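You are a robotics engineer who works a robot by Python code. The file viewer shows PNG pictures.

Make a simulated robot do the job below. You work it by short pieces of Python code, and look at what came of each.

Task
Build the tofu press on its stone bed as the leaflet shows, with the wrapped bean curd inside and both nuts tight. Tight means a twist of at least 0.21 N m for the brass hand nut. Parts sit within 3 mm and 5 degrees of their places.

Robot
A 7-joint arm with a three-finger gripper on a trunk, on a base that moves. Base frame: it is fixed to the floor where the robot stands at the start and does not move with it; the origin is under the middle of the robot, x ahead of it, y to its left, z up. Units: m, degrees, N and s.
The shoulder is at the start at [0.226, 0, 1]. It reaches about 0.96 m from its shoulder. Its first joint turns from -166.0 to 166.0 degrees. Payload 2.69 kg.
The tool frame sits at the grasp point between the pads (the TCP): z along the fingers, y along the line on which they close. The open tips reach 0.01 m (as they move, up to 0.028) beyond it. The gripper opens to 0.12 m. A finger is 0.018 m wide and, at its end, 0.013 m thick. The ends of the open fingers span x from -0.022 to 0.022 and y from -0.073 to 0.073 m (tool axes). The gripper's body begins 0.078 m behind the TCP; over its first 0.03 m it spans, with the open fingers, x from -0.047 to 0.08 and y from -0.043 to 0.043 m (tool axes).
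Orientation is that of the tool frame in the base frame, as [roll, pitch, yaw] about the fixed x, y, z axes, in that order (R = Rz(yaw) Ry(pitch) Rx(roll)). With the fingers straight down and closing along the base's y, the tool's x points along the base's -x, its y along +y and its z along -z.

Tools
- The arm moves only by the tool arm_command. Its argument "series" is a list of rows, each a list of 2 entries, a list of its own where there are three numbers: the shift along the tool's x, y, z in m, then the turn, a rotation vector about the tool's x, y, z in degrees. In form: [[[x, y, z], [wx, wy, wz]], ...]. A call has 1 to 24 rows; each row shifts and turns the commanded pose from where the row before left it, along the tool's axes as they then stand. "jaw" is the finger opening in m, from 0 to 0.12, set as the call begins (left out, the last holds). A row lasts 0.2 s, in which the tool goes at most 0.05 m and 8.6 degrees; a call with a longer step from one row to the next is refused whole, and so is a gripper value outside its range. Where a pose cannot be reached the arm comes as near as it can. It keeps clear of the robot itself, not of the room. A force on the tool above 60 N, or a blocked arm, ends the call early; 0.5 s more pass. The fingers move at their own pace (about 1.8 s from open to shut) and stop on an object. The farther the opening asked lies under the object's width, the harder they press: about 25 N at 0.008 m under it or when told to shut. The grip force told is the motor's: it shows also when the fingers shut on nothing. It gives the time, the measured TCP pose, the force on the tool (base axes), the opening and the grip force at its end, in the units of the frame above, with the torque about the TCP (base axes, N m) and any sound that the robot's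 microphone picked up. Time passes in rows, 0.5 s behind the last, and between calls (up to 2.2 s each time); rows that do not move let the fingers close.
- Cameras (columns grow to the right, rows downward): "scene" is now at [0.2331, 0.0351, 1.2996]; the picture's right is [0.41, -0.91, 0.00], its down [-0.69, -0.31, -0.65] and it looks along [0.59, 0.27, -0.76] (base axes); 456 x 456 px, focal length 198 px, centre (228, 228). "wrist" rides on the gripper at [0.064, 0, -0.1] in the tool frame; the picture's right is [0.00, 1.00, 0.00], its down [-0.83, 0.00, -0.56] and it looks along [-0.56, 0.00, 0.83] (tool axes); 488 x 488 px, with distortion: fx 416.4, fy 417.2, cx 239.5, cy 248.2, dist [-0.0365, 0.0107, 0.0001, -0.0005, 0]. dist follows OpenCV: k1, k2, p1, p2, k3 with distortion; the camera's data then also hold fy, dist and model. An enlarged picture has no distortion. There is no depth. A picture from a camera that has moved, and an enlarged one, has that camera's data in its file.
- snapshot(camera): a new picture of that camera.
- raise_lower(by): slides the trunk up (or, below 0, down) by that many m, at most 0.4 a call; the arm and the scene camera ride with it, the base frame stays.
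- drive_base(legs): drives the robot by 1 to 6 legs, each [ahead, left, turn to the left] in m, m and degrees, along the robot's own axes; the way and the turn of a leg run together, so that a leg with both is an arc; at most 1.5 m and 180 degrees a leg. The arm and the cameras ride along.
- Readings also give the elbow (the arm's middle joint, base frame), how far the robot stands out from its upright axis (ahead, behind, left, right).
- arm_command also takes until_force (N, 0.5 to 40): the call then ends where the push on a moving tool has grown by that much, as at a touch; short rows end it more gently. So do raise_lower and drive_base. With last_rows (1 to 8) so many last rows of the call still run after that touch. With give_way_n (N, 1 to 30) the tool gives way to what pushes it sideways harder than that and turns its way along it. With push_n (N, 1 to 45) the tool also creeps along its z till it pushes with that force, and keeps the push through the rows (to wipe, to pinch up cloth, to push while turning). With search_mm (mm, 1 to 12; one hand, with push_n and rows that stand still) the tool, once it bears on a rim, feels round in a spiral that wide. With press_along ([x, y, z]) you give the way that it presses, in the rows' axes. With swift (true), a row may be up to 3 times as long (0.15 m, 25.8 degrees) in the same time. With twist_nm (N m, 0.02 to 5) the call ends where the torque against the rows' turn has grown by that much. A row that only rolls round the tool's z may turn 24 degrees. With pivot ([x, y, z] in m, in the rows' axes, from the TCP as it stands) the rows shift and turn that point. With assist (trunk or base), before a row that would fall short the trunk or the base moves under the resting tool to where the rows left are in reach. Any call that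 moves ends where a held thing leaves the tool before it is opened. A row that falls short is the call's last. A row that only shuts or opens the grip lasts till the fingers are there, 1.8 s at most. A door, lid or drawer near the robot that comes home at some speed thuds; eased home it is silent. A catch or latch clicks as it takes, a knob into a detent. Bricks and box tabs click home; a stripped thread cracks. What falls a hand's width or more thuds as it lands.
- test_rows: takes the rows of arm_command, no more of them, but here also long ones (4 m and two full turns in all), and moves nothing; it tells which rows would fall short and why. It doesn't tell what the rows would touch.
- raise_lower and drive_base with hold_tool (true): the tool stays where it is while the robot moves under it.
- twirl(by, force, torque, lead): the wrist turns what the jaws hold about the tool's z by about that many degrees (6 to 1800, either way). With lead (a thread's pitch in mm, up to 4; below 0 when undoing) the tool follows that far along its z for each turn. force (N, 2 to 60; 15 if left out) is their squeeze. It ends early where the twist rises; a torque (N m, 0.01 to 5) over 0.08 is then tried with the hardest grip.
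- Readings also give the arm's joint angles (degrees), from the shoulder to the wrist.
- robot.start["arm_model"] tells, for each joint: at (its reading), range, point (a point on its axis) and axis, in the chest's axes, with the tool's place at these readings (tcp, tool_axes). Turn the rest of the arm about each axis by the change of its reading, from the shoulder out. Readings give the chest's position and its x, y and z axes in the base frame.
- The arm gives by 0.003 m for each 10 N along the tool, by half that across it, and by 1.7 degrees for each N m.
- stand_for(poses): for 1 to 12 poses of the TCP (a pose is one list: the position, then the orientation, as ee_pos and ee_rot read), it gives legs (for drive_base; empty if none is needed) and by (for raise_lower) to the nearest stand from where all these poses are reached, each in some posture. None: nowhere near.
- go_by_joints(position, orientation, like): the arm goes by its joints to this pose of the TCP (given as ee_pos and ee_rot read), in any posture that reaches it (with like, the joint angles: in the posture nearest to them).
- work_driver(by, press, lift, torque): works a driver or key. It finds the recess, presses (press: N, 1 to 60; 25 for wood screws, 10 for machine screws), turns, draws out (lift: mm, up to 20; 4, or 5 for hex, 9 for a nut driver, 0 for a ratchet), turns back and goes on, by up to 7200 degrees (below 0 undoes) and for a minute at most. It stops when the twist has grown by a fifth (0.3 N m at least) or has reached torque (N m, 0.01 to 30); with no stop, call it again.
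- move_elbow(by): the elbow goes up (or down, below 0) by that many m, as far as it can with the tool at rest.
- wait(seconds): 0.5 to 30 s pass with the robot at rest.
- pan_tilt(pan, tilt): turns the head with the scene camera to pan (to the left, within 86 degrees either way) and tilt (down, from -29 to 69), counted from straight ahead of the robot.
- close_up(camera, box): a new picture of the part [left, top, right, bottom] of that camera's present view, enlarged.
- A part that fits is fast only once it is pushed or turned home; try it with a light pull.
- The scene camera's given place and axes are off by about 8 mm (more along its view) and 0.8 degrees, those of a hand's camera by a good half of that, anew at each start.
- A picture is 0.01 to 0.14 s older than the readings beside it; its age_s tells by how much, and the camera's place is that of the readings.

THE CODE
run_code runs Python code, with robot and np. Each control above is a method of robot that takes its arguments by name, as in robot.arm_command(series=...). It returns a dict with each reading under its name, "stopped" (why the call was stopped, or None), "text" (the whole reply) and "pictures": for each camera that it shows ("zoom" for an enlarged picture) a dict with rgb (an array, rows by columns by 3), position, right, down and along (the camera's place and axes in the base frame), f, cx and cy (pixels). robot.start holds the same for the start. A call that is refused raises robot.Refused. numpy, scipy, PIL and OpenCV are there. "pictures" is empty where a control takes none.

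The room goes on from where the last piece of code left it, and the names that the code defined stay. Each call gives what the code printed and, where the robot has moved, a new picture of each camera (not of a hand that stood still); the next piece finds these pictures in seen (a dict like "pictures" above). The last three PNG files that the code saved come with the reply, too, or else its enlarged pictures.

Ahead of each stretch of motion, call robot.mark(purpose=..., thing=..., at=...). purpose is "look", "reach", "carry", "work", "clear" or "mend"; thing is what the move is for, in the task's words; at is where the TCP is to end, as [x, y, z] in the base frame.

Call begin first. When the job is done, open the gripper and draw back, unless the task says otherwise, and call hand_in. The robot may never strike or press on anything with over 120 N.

Request:
begin()

```text
The code runs in /workdir/runs/start0.
clock: 0.0
ee_pos: [0.6339, -0.1375, 0.9727]
ee_rot: [180.0, 0.1, -180.0]
force: [0.0, -0.1, -0.5]
wrist_torque: [-0.02, 0.02, -0.03]
finger_gap: 0.1201
grip_force: 0.0
joint angles: [75.0, 103.4, -67.7, 108.4, -69.5, 106.1, -141.0]
elbow: [0.347, -0.3296, 1.0969]
trunk travel left (down, up): [-0.577, 0.036]
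robot x, y, heading: [0.0012, 0.0015, 0.2]
stands out: [0.685, 0.306, 0.306, 0.397]
chest position: [0.1266, -0.0005, 1.0]
chest axes: [[1.0, 0.0, 0.0], [0.0, 1.0, 0.0], [0.0, 0.0, 1.0]]
head pan, tilt: [24.5, 49.3]
at 0 s; pictures: scene, wrist
```

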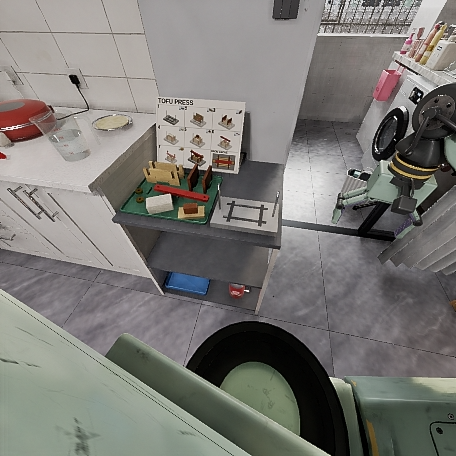

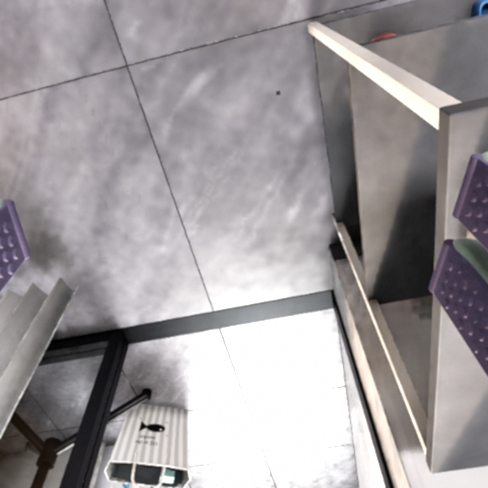

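```python
from PIL import Image
import json
print({k:v for k,v in robot.start.items() if k!='pictures' and k!='text'})
def zoom(cam,box,name):
    r=robot.close_up(camera=cam,box=box)
    p=r['pictures']['zoom']
    Image.fromarray(p['rgb']).save(name)
    print(p['rgb'].shape,{k:v for k,v in p.items() if k!='rgb'})
    return p
z1=zoom('scene',[152,90,250,188],'z1.png')
z2=zoom('scene',[115,135,225,245],'z2.png')
z3=zoom('scene',[200,165,290,255],'z3.png')
```

```text
{'stopped': None, 'clock': 0.0, 'ee_pos': [0.6339, -0.1375, 0.9727], 'ee_rot': [180.0, 0.1, -180.0], 'force': [0.0, -0.1, -0.5], 'wrist_torque': [-0.02, 0.02, -0.03], 'finger_gap': 0.1201, 'grip_force': 0.0, 'joint angles': [75.0, 103.4, -67.7, 108.4, -69.5, 106.1, -141.0], 'elbow': [0.347, -0.3296, 1.0969], 'trunk travel left (down, up)': [-0.577, 0.036], 'robot x, y, heading': [0.0012, 0.0015, 0.2], 'stands out': [0.685, 0.306, 0.306, 0.397], 'chest position': [0.1266, -0.0005, 1.0], 'chest axes': [[1.0, 0.0, 0.0], [0.0, 1.0, 0.0], [0.0, 0.0, 1.0]], 'head pan, tilt': [24.5, 49.3], 'arm_model': {'at': [74.99, 103.4, -67.65, 108.41, -69.48, 106.11, -140.98], 'range': [[-164.0, 164.0], [-66.0, 124.0], [-147.0, 147.0], [2.0, 147.0], [-164.0, 164.0], [-115.0, 115.0], [-172.0, 172.0]], 'point': [[0.1, 0.0, 0.1], [0.1, 0.0, 0.0], [0.1272, -0.1015, 0.025], [0.2214, -0.3268, 0.0965], [0.3255, -0.285, 0.1403], [0.5083, -0.1369, 0.2083], [0.5083, -0.1369, 0.1383]], 'axis': [[0.0, 0.0, -1.0], [-0.9659, -0.259, 0.0], [0.252, -0.9396, 0.2317], [-0.4227, 0.1085, 0.8997], [0.7464, 0.6048, 0.2778], [-0.6296, 0.777, 0.0001], [0.0001, 0.0002, -1.0]], 'slides': [False, False, False, False, False, False, False], 'tcp': [0.5083, -0.1369, -0.0271], 'tool_axes': [[-1.0, 0.0001, -0.0001], [0.0001, 1.0, 0.0002], [0.0001, 0.0002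, -1.0]]}}
(456, 456, 3) {'position': array([0.2331, 0.0351, 1.2996]), 'right': array([ 0.4145, -0.9101,  0.    ]), 'down': array([-0.6901, -0.3143, -0.652 ]), 'along': array([ 0.5933,  0.2702, -0.7583]), 'f': 921.3, 'cx': 353.6, 'cy': 642.1, 'age_s': 0.016}
(456, 456, 3) {'position': array([0.2331, 0.0351, 1.2996]), 'right': array([ 0.4145, -0.9101,  0.    ]), 'down': array([-0.6901, -0.3143, -0.652 ]), 'along': array([ 0.5933,  0.2702, -0.7583]), 'f': 820.8, 'cx': 468.4, 'cy': 385.5, 'age_s': 0.016}
(456, 456, 3) {'position': array([0.2331, 0.0351, 1.2996]), 'right': array([ 0.4145, -0.9101,  0.    ]), 'down': array([-0.6901, -0.3143, -0.652 ]), 'along': array([ 0.5933,  0.2702, -0.7583]), 'f': 1003.2, 'cx': 141.9, 'cy': 319.2, 'age_s': 0.016}
at 0 s; pictures: z1.png, z2.png, z3.png
```

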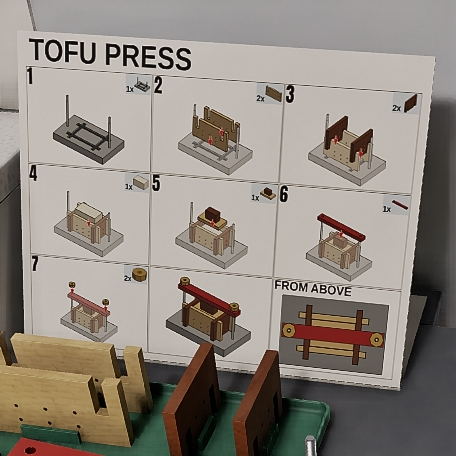

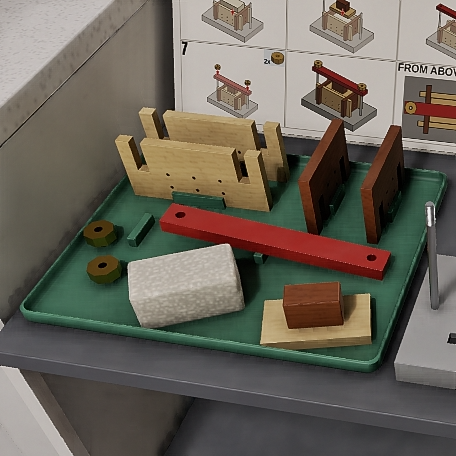

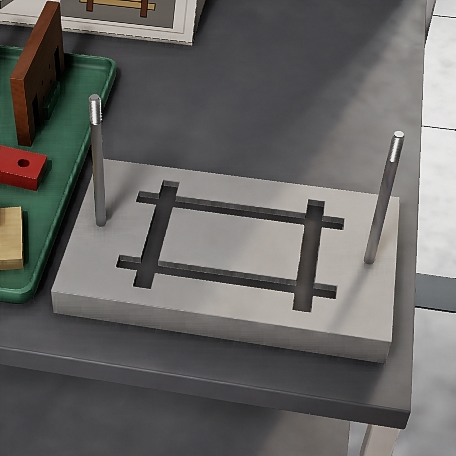

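```python
def zm(cam,box):
    return robot.close_up(camera=cam,box=box)['pictures']['zoom']
def montage(ps,name,cols=2,scale=1):
    ims=[p['rgb'] if isinstance(p,dict) else p for p in ps]
    h=max(i.shape[0] for i in ims); w=max(i.shape[1] for i in ims)
    rows=(len(ims)+cols-1)//cols
    M=np.zeros((rows*h,cols*w,3),np.uint8)
    for k,i in enumerate(ims):
        M[(k//cols)*h:(k//cols)*h+i.shape[0],(k%cols)*w:(k%cols)*w+i.shape[1]]=i
    im=Image.fromarray(M)
    if scale!=1: im=im.resize((int(M.shape[1]*scale),int(M.shape[0]*scale)),Image.LANCZOS)
    im.save(name)
ps=[zm('scene',b) for b in ([155,100,190,135],[183,100,218,135],[210,104,245,139],[155,122,190,157])]
montage(ps,'a.png')
ps=[zm('scene',b) for b in ([183,122,218,157],[210,124,245,159],[153,143,188,178],[183,143,218,178])]
montage(ps,'b.png')
ps=[zm('scene',b) for b in ([207,145,242,180],[140,155,188,203],[178,158,220,200],[128,178,168,218])]
montage(ps,'c.png')
```

```text
at 0 s; pictures: a.png, b.png, c.png
```

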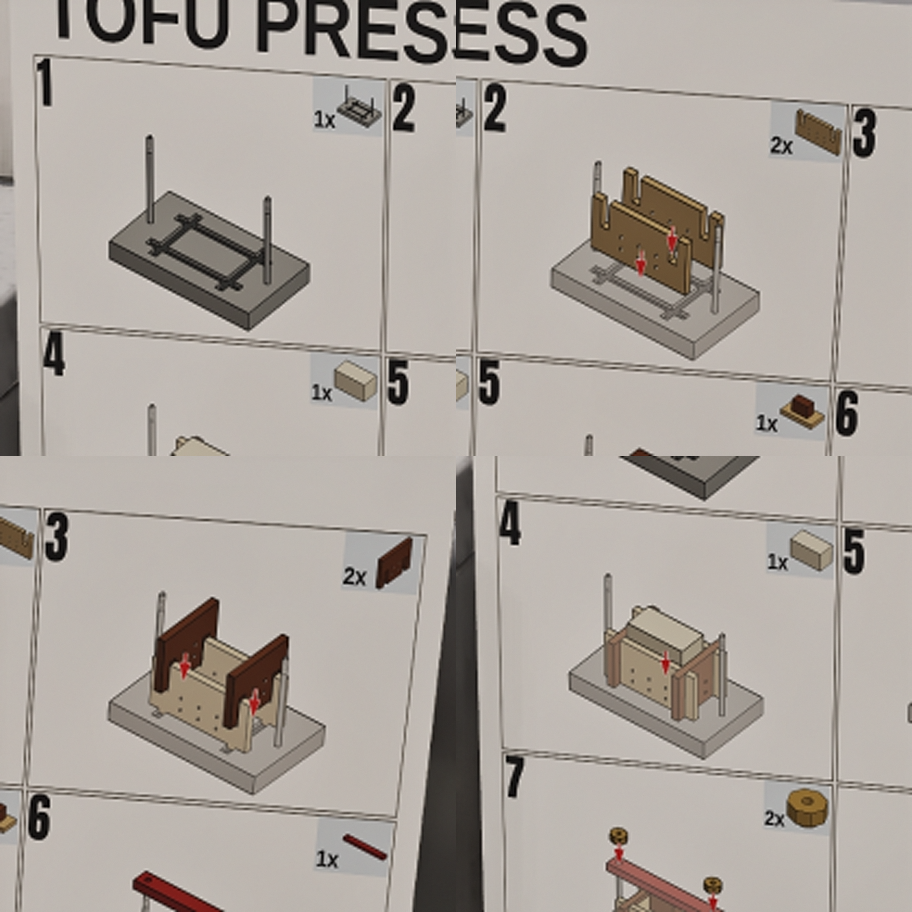

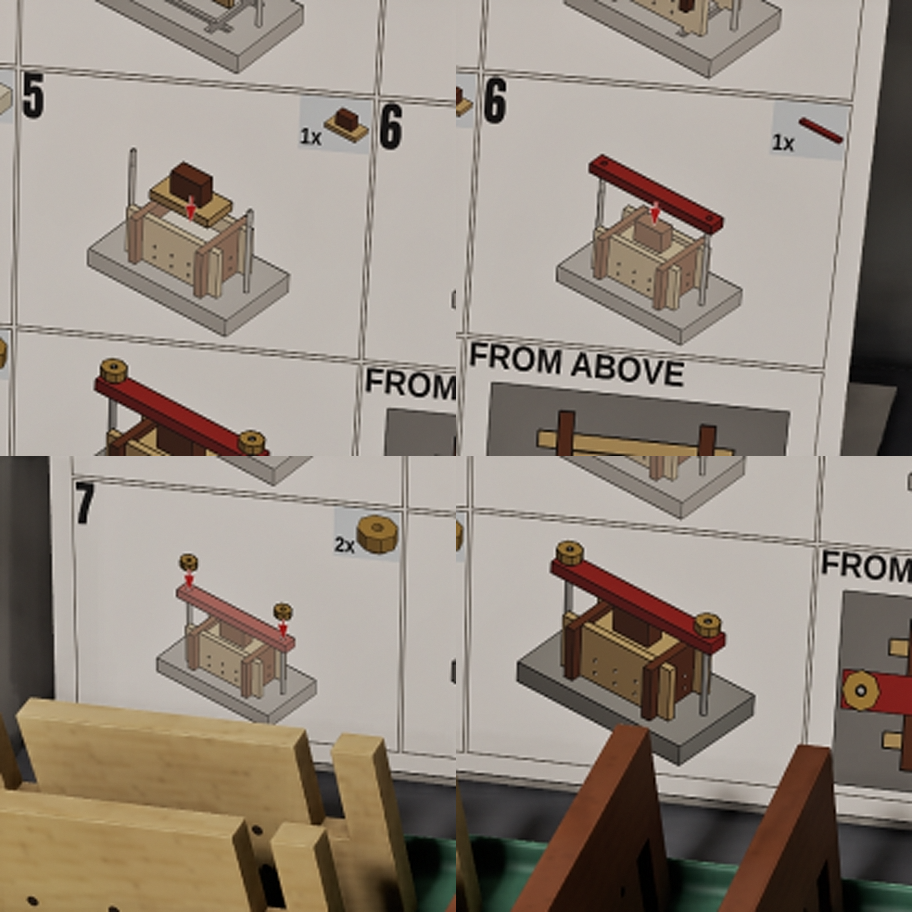

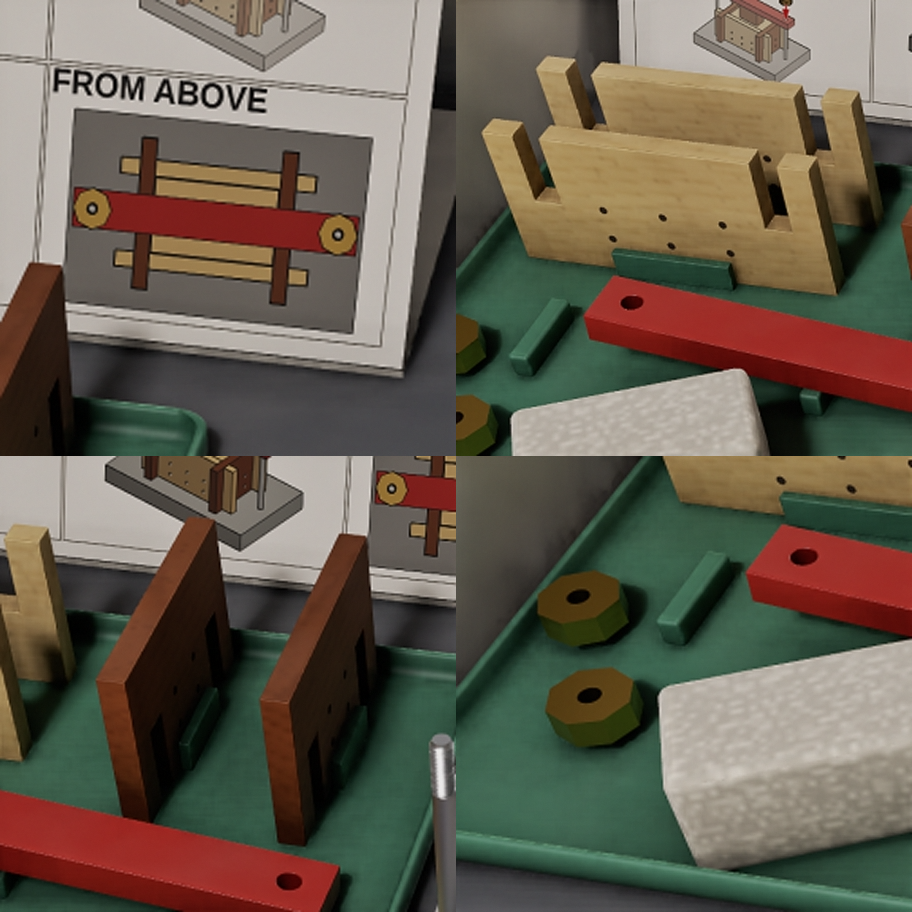

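```python
import cv2
from scipy.spatial.transform import Rotation as Rot
np.set_printoptions(precision=4,suppress=True)
S0=robot.start['pictures']['scene']; W0=robot.start['pictures']['wrist']
print({k:v for k,v in W0.items() if k!='rgb'})
def ray(p,u,v):
    if 'dist' in p and p['dist'] is not None:
        K=np.array([[p['f'],0,p['cx']],[0,p.get('fy',p['f']),p['cy']],[0,0,1]])
        x,y=cv2.undistortPoints(np.array([[[u,v]]],float),K,np.array(p['dist'],float)).ravel()
    else:
        x=(u-p['cx'])/p['f']; y=(v-p['cy'])/p.get('fy',p['f'])
    d=np.array(p['right'])*x+np.array(p['down'])*y+np.array(p['along'])
    return np.array(p['position']),d/np.linalg.norm(d)
def onz(p,u,v,z):
    o,d=ray(p,u,v); return o+d*(z-o[2])/d[2]
def proj(p,X):
    X=np.atleast_2d(X)-np.array(p['position'])
    c=np.stack([X@p['right'],X@p['down'],X@p['along']],1)
    if 'dist' in p and p['dist'] is not None:
        K=np.array([[p['f'],0,p['cx']],[0,p.get('fy',p['f']),p['cy']],[0,0,1]])
        return cv2.projectPoints(c,np.zeros(3),np.zeros(3),K,np.array(p['dist'],float))[0].reshape(-1,2)
    return np.stack([c[:,0]/c[:,2]*p['f']+p['cx'],c[:,1]/c[:,2]*p.get('fy',p['f'])+p['cy']],1)
def tri(obs):
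    A=np.zeros((3,3));b=np.zeros(3);rs=[ray(*o) for o in obs]
    for o,d in rs:
        M=np.eye(3)-np.outer(d,d);A+=M;b+=M@o
    X=np.linalg.solve(A,b)
    return X,[float(np.linalg.norm(np.cross(X-o,d))) for o,d in rs]
wa=zm('wrist',[408,70,488,150]); wb=zm('wrist',[400,408,480,488])
sa=zm('scene',[250,215,300,265]); sb=zm('scene',[250,140,300,190])
montage([wa,wb,sa,sb],'a.png')
print({k:v for k,v in wa.items() if k!='rgb'})
```

```text
{'position': array([ 0.5704, -0.1378,  1.0723]), 'right': array([-0.0038,  1.    , -0.0008]), 'down': array([0.831 , 0.0036, 0.5563]), 'along': array([ 0.5563,  0.0015, -0.831 ]), 'f': 416.4, 'cx': 239.5, 'cy': 248.2, 'fy': 417.2, 'dist': array([-0.0365,  0.0107,  0.0001, -0.0005,  0.    ]), 'model': 'radial', 'age_s': 0.048}
{'position': array([ 0.5704, -0.1378,  1.0723]), 'right': array([-0.0038,  1.    , -0.0008]), 'down': array([0.831 , 0.0036, 0.5563]), 'along': array([ 0.5563,  0.0015, -0.831 ]), 'f': 2442.2, 'cx': -996.4, 'cy': 1064.8, 'age_s': 0.048}
at 0 s; pictures: a.png
```

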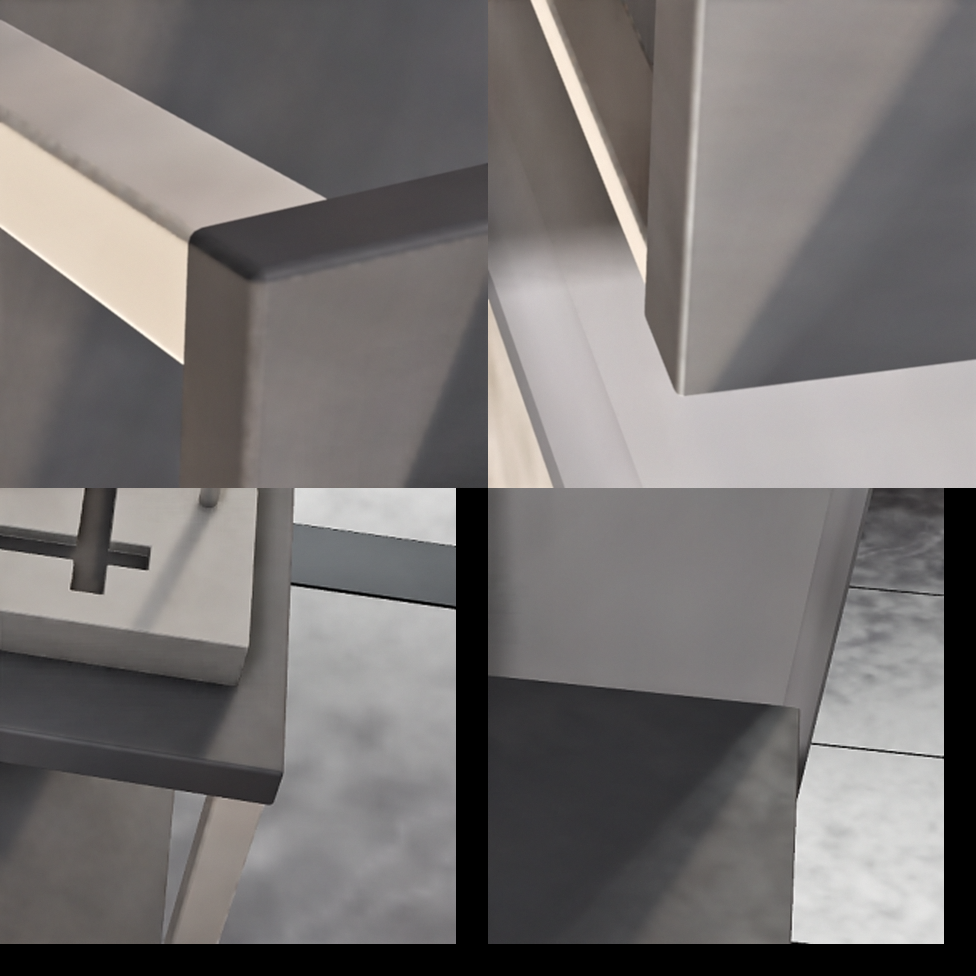

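```python
print(tri([(wa,252,281),(sa,282,774-488)]))
print(tri([(wb,681-488,395),(sb,800-488,709-488)]))
ZT=tri([(wa,252,281),(sa,282,774-488)])[0][2]
for n,uv in dict(bedFLb=(54,313),bedFRb=(386,363),tableFR=(410,412)).items(): print(n,onz(z3,*uv,ZT))
for h in (0.02,0.025):
  for n,uv in dict(bedFL=(52,291),bedFR=(390,342),bedBR=(400,197),rodL=(101,224),rodR=(370,262)).items(): print(h,n,onz(z3,*uv,ZT+h))
for n,uv in dict(trayFL=(20,315),trayFR=(378,372),trayBR=(447,175),nut1=(102,240),nut2=(104,275),wallL=(135,195),wallR=(270,211),end1=(314,234),end2=(372,243),curdFL=(143,328),curdFR=(245,308),lidFL=(261,344),lidFR=(372,345)).items(): print(n,onz(z2,*uv,ZT+0.003))
```

```text
(array([0.6666, 0.032 , 0.7416]), [0.00268740015330869, 0.00268740015330865])
(array([1.1786, 0.1485, 0.75  ]), [0.005192562288903459, 0.005192562288903209])
bedFLb [0.6483 0.2954 0.7416]
bedFRb [0.704  0.0599 0.7416]
tableFR [0.6695 0.0337 0.7416]
0.02 bedFL [0.6516 0.2973 0.7616]
0.02 bedFR [0.7064 0.0615 0.7616]
0.02 bedBR [0.8544 0.094  0.7616]
0.02 rodL [0.729  0.2955 0.7616]
0.02 rodR [0.7754 0.0957 0.7616]
0.025 bedFL [0.6477 0.2948 0.7666]
0.025 bedFR [0.702  0.0613 0.7666]
0.025 bedBR [0.8486 0.0935 0.7666]
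0.025 rodL [0.7244 0.2931 0.7666]
0.025 rodR [0.7704 0.0951 0.7666]
trayFL [0.5699 0.6629 0.7446]
trayFR [0.6481 0.3139 0.7446]
trayBR [0.9462 0.3868 0.7446]
nut1 [0.6913 0.6673 0.7446]
nut2 [0.6488 0.6282 0.7446]
wallL [0.7681 0.6869 0.7446]
wallR [0.8061 0.534  0.7446]
end1 [0.7922 0.4696 0.7446]
end2 [0.8047 0.4065 0.7446]
curdFL [0.6048 0.5437 0.7446]
curdFR [0.6677 0.4713 0.7446]
lidFL [0.6336 0.43   0.7446]
lidFR [0.6754 0.3352 0.7446]
at 0 s; pictures: none, as the robot has not moved
```

```python
def mosaic_scene(l,t,nx,ny):
    B=76
    tiles=[[zm('scene',[l+i*B,t+j*B,l+(i+1)*B,t+(j+1)*B]) for i in range(nx)] for j in range(ny)]
    p=dict(tiles[0][0])
    p['rgb']=np.vstack([np.hstack([x['rgb'] for x in row]) for row in tiles])
    return p,tiles
M0,t=mosaic_scene(80,110,3,2)
print([(x['f'],x['cx'],x['cy']) for r in t for x in r])
from PIL import ImageDraw
def crop(p,box,scale=2,name=None,grid=0,pts=None,lines=None):
    l,t,r,b=box
    im=Image.fromarray(p['rgb']).crop(box).resize((int((r-l)*scale),int((b-t)*scale)),Image.BICUBIC)
    d=ImageDraw.Draw(im)
    f=lambda u,v:((u+0.5-l)*scale-0.5,(v+0.5-t)*scale-0.5)
    if grid:
        for u in range((l//grid+1)*grid,r,grid):
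            x=f(u,0)[0]; d.line([(x,0),(x,8)],fill=(255,255,0)); d.text((x+2,8),str(u),fill=(255,255,0))
        for v in range((t//grid+1)*grid,b,grid):
            y=f(0,v)[1]; d.line([(0,y),(8,y)],fill=(255,255,0)); d.text((10,y-5),str(v),fill=(255,255,0))
    if pts is not None:
        for u,v in proj(p,np.array(pts)):
            x,y=f(u,v); d.line([(x-4,y),(x+4,y)],fill=(0,255,255)); d.line([(x,y-4),(x,y+4)],fill=(0,255,255))
    if lines is not None:
        for a,b_ in lines:
            q=proj(p,np.array([a,b_])); d.line([f(*q[0]),f(*q[1])],fill=(0,255,255))
    if name: im.save(name)
    return np.array(im)
crop(M0,(760,440,1240,800),2,'a.png')
crop(M0,(340,280,840,600),2,'b.png')
crop(M0,(300,420,800,720),2,'c.png')
print(onz(S0,90,188,0.9),onz(S0,155,125,0.9),onz(S0,165,295,0.0),onz(S0,258,313,0.0),onz(S0,140,275,0.0))
```

```text
[(1188.0, 888.0, 708.0), (1188.0, 432.0, 708.0), (1188.0, -24.0, 708.0), (1188.0, 888.0, 252.0), (1188.0, 432.0, 252.0), (1188.0, -24.0, 252.0)]
[0.5161 0.6524 0.9   ] [0.9953 0.7685 0.9   ] [0.5356 0.6371 0.    ] [0.6836 0.0318 0.    ] [0.5822 0.8892 0.    ]
at 0 s; pictures: a.png, b.png, c.png
```

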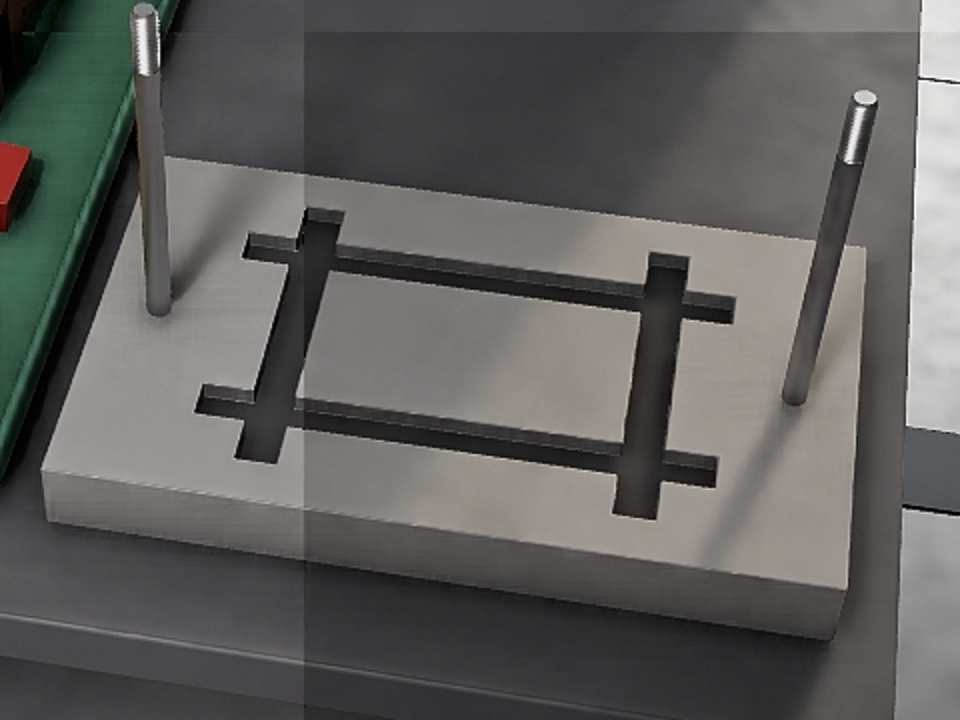

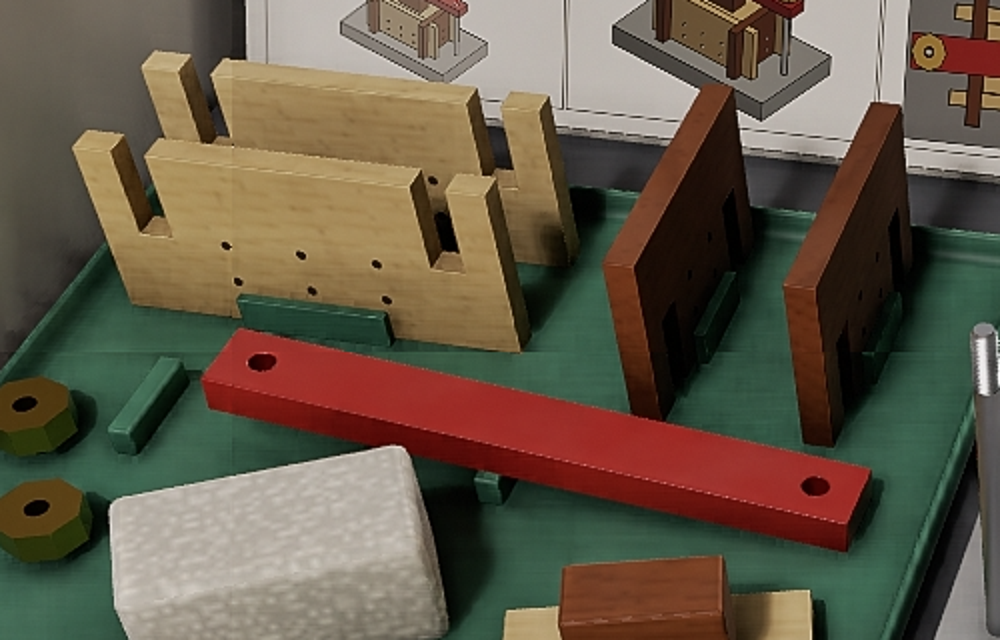

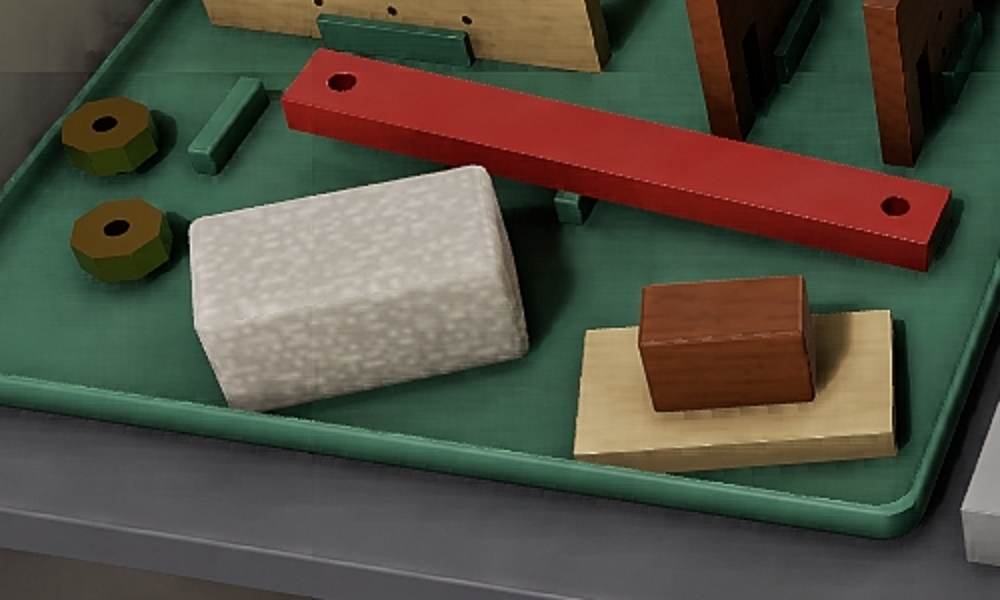

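```python
def C(box,s): 
    return lambda x,y:((x+0.5)/s-0.5+box[0],(y+0.5)/s-0.5+box[1])
A=C((760,440),2);B=C((340,280),2);Cc=C((300,420),2)
ZT=0.745
def vert(p,uvb,uvt,zb):
    P=onz(p,*uvb,zb); o,d=ray(p,*uvt)
    t=((P-o)[:2]@d[:2])/(d[:2]@d[:2]); Q=o+t*d
    return P,Q,Q[2]-zb
print('bed',vert(M0,A(47,521),A(41,469),ZT),vert(M0,A(833,641),A(846,591),ZT))
zb=ZT+0.024
print('rod',vert(M0,A(159,309),A(144,10),zb),vert(M0,A(794,398),A(865,97),zb))
g={k:onz(M0,*A(*v),zb) for k,v in dict(a=(195,413),b=(203,383),c=(716,487),d=(718,457),e=(242,258),f=(249,232),g=(734,324),h=(736,297),i=(234,459),j=(277,463),k=(306,207),l=(345,211),m=(612,515),n=(657,519),o=(649,252),p=(689,256)).items()}
cen=np.mean(list(g.values()),0); ex=g['a']+g['b']+g['e']+g['f']-g['c']-g['d']-g['g']-g['h']; ex/=np.linalg.norm(ex); ey=np.cross(ex,[0,0,1])
print(cen,np.degrees(np.arctan2(ey[1],ey[0])))
for k,v in g.items(): print(k,(v-cen)@ex,(v-cen)@ey)
zt=ZT+0.003
print('wall',vert(M0,B(131,303),B(73,150),zt),vert(M0,B(520,351),B(487,197),zt))
print('end',vert(M0,B(631,415),B(604,263),zt),vert(M0,B(803,443),B(783,287),zt))
print('curd',vert(M0,Cc(232,415),Cc(196,328),zt),vert(M0,Cc(530,353),Cc(510,268),zt))
print('lid',vert(M0,Cc(897,456),Cc(894,430),zt))
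print('knob',vert(M0,Cc(815,401),Cc(808,333),zt+0.01))
print('nut',vert(M0,Cc(131,280),Cc(124,257),zt))
print([onz(M0,*Cc(*q),zt+0.045) for q in [(196,328),(510,268),(487,164),(187,220)]])
print([onz(M0,*Cc(*q),zt+0.01) for q in [(573,456),(894,430),(890,310),(585,330)]])
print([onz(M0,*Cc(*q),zt+0.022) for q in [(342,81),(895,206)]])
```

```text
bed (array([0.6459, 0.2944, 0.745 ]), array([0.6458, 0.2945, 0.7689]), np.float64(0.023934071242153854)) (array([0.7007, 0.0602, 0.745 ]), array([0.7007, 0.0607, 0.7681]), np.float64(0.023149462096764606))
rod (array([0.7229, 0.2925, 0.769 ]), array([0.7226, 0.2931, 0.8861]), np.float64(0.11705797491158021)) (array([0.7689, 0.096 , 0.769 ]), array([0.7688, 0.0968, 0.8866]), np.float64(0.11760506251482017))
[0.7455 0.1942 0.769 ] 13.3172880268134
a 0.07993767230203061 -0.04218245227891051
b 0.0802055701423629 -0.029071714632787845
c -0.07978237298935151 -0.041871822340993556
d -0.07952225066733438 -0.029471537908769305
e 0.07957065784860218 0.029323426593064673
f 0.07979156582797597 0.042144220785264155
g -0.0805280915473742 0.02945676556634873
h -0.0803503875803977 0.04210007515004416
i 0.0642985530925212 -0.058707620784538436
j 0.05120699929473684 -0.0577964875883356
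k 0.0635177440911195 0.057986299076779525
l 0.05038425071440468 0.058541480967302134
m -0.0502790865794335 -0.059072926740188755
n -0.06351828540333086 -0.058065017419849416
o -0.0509499584209652 0.05803939149405735
p -0.06398258012556654 0.05864792006151281
wall (array([0.7658, 0.6839, 0.748 ]), array([0.7655, 0.6841, 0.8149]), np.float64(0.0668638563048447)) (array([0.8025, 0.5318, 0.748 ]), array([0.8029, 0.5313, 0.8148]), np.float64(0.06679527447450506))
end (array([0.7875, 0.4739, 0.748 ]), array([0.7878, 0.4736, 0.8137]), np.float64(0.06574902445181019)) (array([0.7996, 0.4092, 0.748 ]), array([0.7993, 0.4096, 0.8154]), np.float64(0.06742468949028102))
curd (array([0.6004, 0.5399, 0.748 ]), array([0.6007, 0.5396, 0.7865]), np.float64(0.03852718231625751)) (array([0.6648, 0.4683, 0.748 ]), array([0.6657, 0.4674, 0.7853]), np.float64(0.03733233356665522))
lid (array([0.6739, 0.3342, 0.748 ]), array([0.674 , 0.3341, 0.7599]), np.float64(0.011893824863248192))
knob (array([0.6764, 0.3645, 0.758 ]), array([0.6771, 0.3635, 0.7877]), np.float64(0.02967218994053822))
nut (array([0.6381, 0.6136, 0.748 ]), array([0.6389, 0.613 , 0.758 ]), np.float64(0.010030785181431634))
[array([0.5961, 0.5333, 0.793 ]), array([0.6592, 0.461 , 0.793 ]), array([0.6986, 0.4975, 0.793 ]), array([0.6352, 0.5692, 0.793 ])]
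[array([0.6237, 0.4214, 0.758 ]), array([0.6755, 0.3351, 0.758 ]), array([0.7238, 0.3633, 0.758 ]), array([0.6736, 0.4502, 0.758 ])]
[array([0.7366, 0.5928, 0.77  ]), array([0.7588, 0.3795, 0.77  ])]
at 0 s; pictures: none, as the robot has not moved
```

```python
g0=zm('scene',[316,90,456,230]); c0=zm('scene',[40,90,190,240]); c1=zm('scene',[70,165,146,241]); c2=zm('scene',[100,220,200,320])
montage([g0,c0,c1,c2],'a.png')
fa0=zm('wrist',[0,170,130,300]); fb0=zm('wrist',[258,150,488,380])
montage([fa0,fb0],'b.png')
```

```text
at 0 s; pictures: a.png, b.png
```

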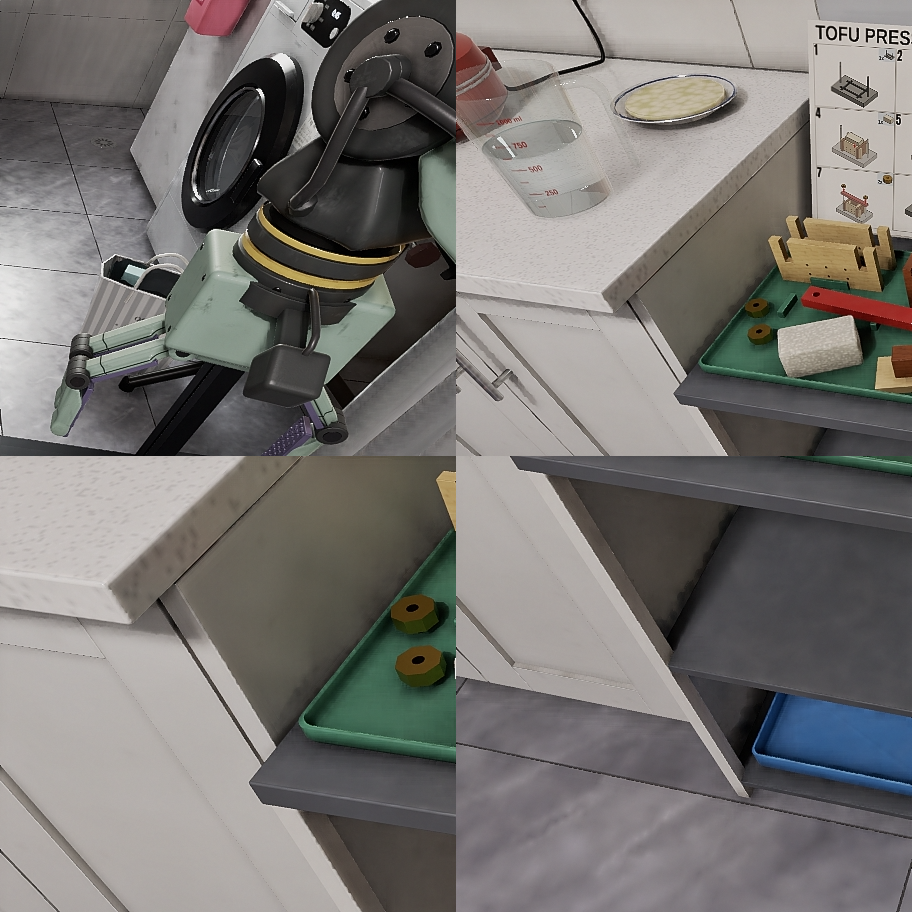

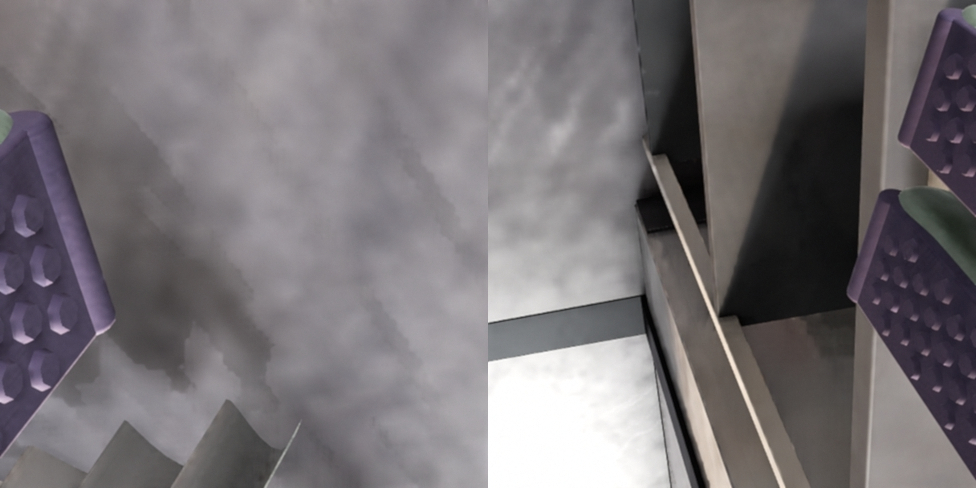

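```python
print([onz(S0,*q,0)[:2] for q in [(0,288),(60,325),(120,333),(185,362),(250,320),(330,372)]])
AM=robot.start['arm_model']
def fk(q,full=False):
    T=np.eye(4); pts=[]
    for i in range(7):
        a=np.array(AM['axis'][i]);a=a/np.linalg.norm(a);p=np.array(AM['point'][i])
        pts.append(T[:3,:3]@p+T[:3,3])
        R=Rot.from_rotvec(a*np.radians(q[i]-AM['at'][i])).as_matrix()
        M=np.eye(4);M[:3,:3]=R;M[:3,3]=p-R@p;T=T@M
    E=np.eye(4);E[:3,:3]=np.array(AM['tool_axes']).T;E[:3,3]=AM['tcp']
    return (T@E,np.array(pts)) if full else T@E
TH=13.3
U=np.array([np.cos(np.radians(TH)),np.sin(np.radians(TH)),0]);V=np.array([-U[1],U[0],0]);Z=np.array([0,0,1.])
def uvz(u,v,z): return u*U+v*V+z*Z
def tuv(P): P=np.array(P); return np.stack([P@U,P@V,P@Z],-1)
def Rdown(psi): return Rot.from_euler('z',psi,degrees=True).as_matrix()@np.diag([-1.,1,-1])
def eul(R): return Rot.from_matrix(R).as_euler('xyz',degrees=True)
poses=[list(uvz(*p))+list(eul(Rdown(TH+s))) for p,s in [((0.97,0.41,0.82),-90),((0.97,0.41,0.96),-90),((0.77,-0.04,0.85),0),((0.745,0.227,0.8),-73),((0.77,-0.084,0.95),-90),((0.825,0.49,0.78),0)]]
print(robot.stand_for(poses=[[float(x) for x in p] for p in poses])['text'])
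print(uvz(0.164,0.20,0))
```

```text
[array([0.1065, 1.6978]), array([0.1168, 1.1064]), array([0.2346, 0.7413]), array([0.2724, 0.3115]), array([0.6234, 0.0633]), array([ 0.5546, -0.4154])]
legs: [[0.225, 0.225, 0.0]]
by: 0.0
[0.1136 0.2324 0.    ]
at 0 s; pictures: scene, wrist
```

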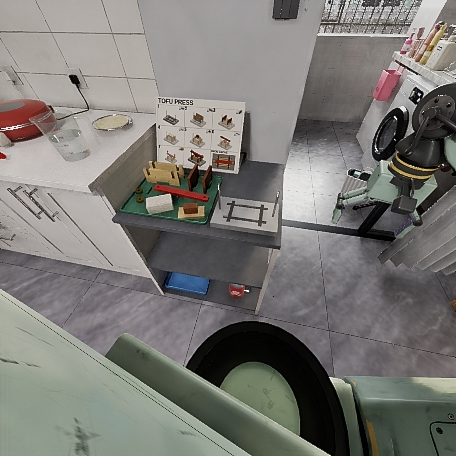

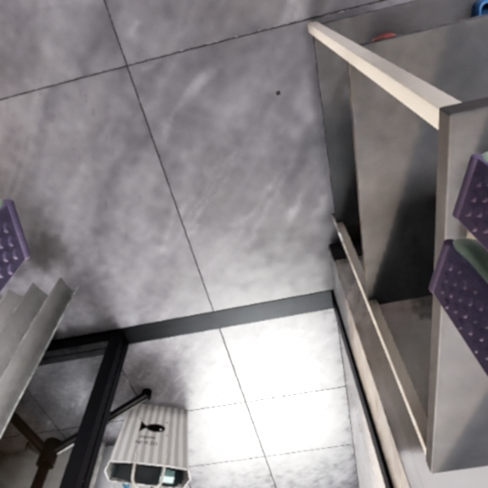

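```python
LOG=[]
STATE={'r':robot.start}
def note(r,show=True):
    STATE['r']=r; LOG.append({k:v for k,v in r.items() if k!='pictures'})
    if show:
        print('t',r['clock'],'uvz',tuv(r['ee_pos']),'rot',r['ee_rot'],'F',r['force'],'T',r['wrist_torque'],'gap',r['finger_gap'],r['grip_force'],'stop',r['stopped'])
        print('  q',r['joint angles'],'elbow',r['elbow'],'chest',r['chest position'],r['robot x, y, heading'])
    return r
c=uvz(0.194,0.21,0); h=np.radians(TH)
d=Rot.from_euler('z',-h/2).as_matrix()@c/(np.sin(h/2)/(h/2))
end=c+Rot.from_euler('z',h).as_matrix()@np.array(robot.start['ee_pos'])
robot.mark(purpose='reach',thing='tofu press parts on the tray',at=[float(x) for x in end])
r=note(robot.drive_base(legs=[[float(d[0]),float(d[1]),TH]]))
print(r['text'])
```

```text
t 2.6 uvz [0.8297 0.0715 0.9718] rot [-180.0, 0.0, -166.6] F [-0.8, -0.1, 0.2] T [-0.03, -0.03, -0.02] gap 0.1201 0.1 stop None
  q [75.0, 103.4, -67.7, 108.4, -69.5, 106.1, -141.0] elbow [0.5552, 0.0097, 1.0923] chest [0.2645, 0.2769, 1.0009] [0.1401, 0.2449, 13.4]
clock: 2.6
ee_pos: [0.791, 0.2605, 0.9718]
ee_rot: [-180.0, 0.0, -166.6]
force: [-0.8, -0.1, 0.2]
wrist_torque: [-0.03, -0.03, -0.02]
finger_gap: 0.1201
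grip_force: 0.1
joint angles: [75.0, 103.4, -67.7, 108.4, -69.5, 106.1, -141.0]
elbow: [0.5552, 0.0097, 1.0923]
trunk travel left (down, up): [-0.577, 0.036]
robot x, y, heading: [0.1401, 0.2449, 13.4]
stands out: [0.685, 0.306, 0.306, 0.397]
chest position: [0.2645, 0.2769, 1.0009]
chest axes: [[0.9729, 0.2314, 0.0], [-0.2314, 0.9729, -0.0002], [-0.0001, 0.0002, 1.0]]
head pan, tilt: [24.5, 49.3]
at 3 s; pictures: scene, wrist
```

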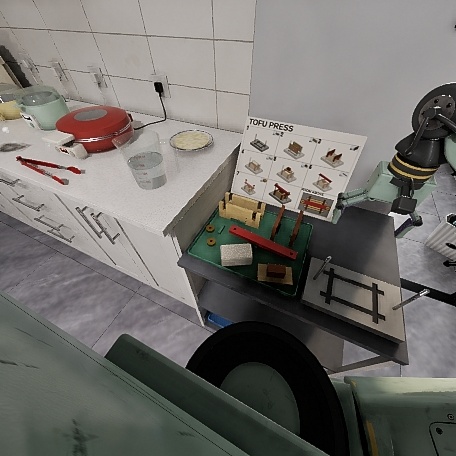

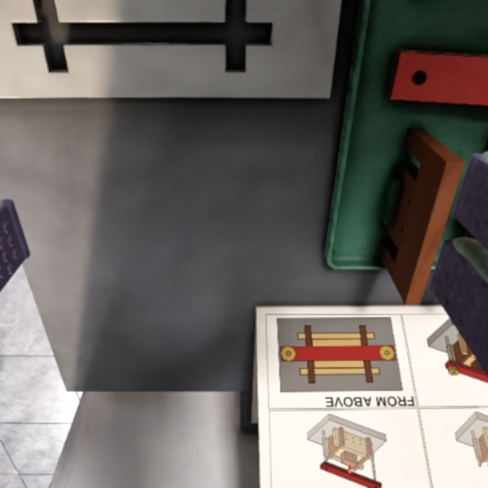

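```python
def mosaic(cam,box,n,ny=None):
    l,t,r_,b=box; B=(r_-l)/n; ny=ny or int(round((b-t)/B))
    W=456 if cam=='scene' else 488
    ov=0 if cam=='scene' else 2
    tiles=[]
    for j in range(ny):
        for i in range(n):
            x0=min(max(l+i*B-ov,0),W-B-2*ov); y0=min(max(t+j*B-ov,0),W-B-2*ov)
            tiles.append(zm(cam,[int(round(x0)),int(round(y0)),int(round(x0))+int(round(B+2*ov)),int(round(y0))+int(round(B+2*ov))]))
    f=float(np.median([x['f'] for x in tiles]))
    x0=min(-x['cx']/x['f'] for x in tiles); x1=max((x['rgb'].shape[1]-x['cx'])/x['f'] for x in tiles)
    y0=min(-x['cy']/x['f'] for x in tiles); y1=max((x['rgb'].shape[0]-x['cy'])/x['f'] for x in tiles)
    w=int(round((x1-x0)*f));h=int(round((y1-y0)*f)); cx=-x0*f; cy=-y0*f
    M=np.zeros((h,w,3),np.uint8); ID=np.full((h,w),-1,np.int16)
    for k,x in enumerate(tiles):
        s=f/x['f']; Am=np.array([[s,0,cx-0.5-s*(x['cx']-0.5)],[0,s,cy-0.5-s*(x['cy']-0.5)]])
        im=cv2.warpAffine(x['rgb'],Am,(w,h),flags=cv2.INTER_CUBIC,borderMode=cv2.BORDER_REPLICATE)
        m=cv2.warpAffine(np.ones(x['rgb'].shape[:2],np.uint8),Am,(w,h),flags=cv2.INTER_NEAREST)>0
        M[m]=im[m]; ID[m]=k
    p={k:tiles[0][k] for k in ('position','right','down','along')}
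    p.update(rgb=M,f=f,cx=cx-0.5,cy=cy-0.5,id=ID,cam=cam,read={k:v for k,v in STATE['r'].items() if k not in('pictures',)})
    return p
M1=mosaic('scene',[152,140,456,368],4)
W1=mosaic('wrist',[0,0,488,488],4)
M0['cx']-=0.5;M0['cy']-=0.5;M0['cam']='scene';M0['id']=(np.arange(912)[:,None]//456*3+np.arange(1368)[None,:]//456).astype(np.int16)
print(M1['rgb'].shape,W1['rgb'].shape,W1['f'],M1['position'],W1['position'])
crop(M1,(860,640,1720,1240),1.2,'a.png')
crop(M1,(180,280,980,980),1.3,'b.png')
crop(W1,(0,0,W1['rgb'].shape[1],W1['rgb'].shape[0]),0.5,'c.png');
```

```text
(1368, 1824, 3) (1887, 1887, 3) 1576.9 [0.3599 0.3355 1.2997] [0.7281 0.2441 1.0712]
at 3 s; pictures: a.png, b.png, c.png
```

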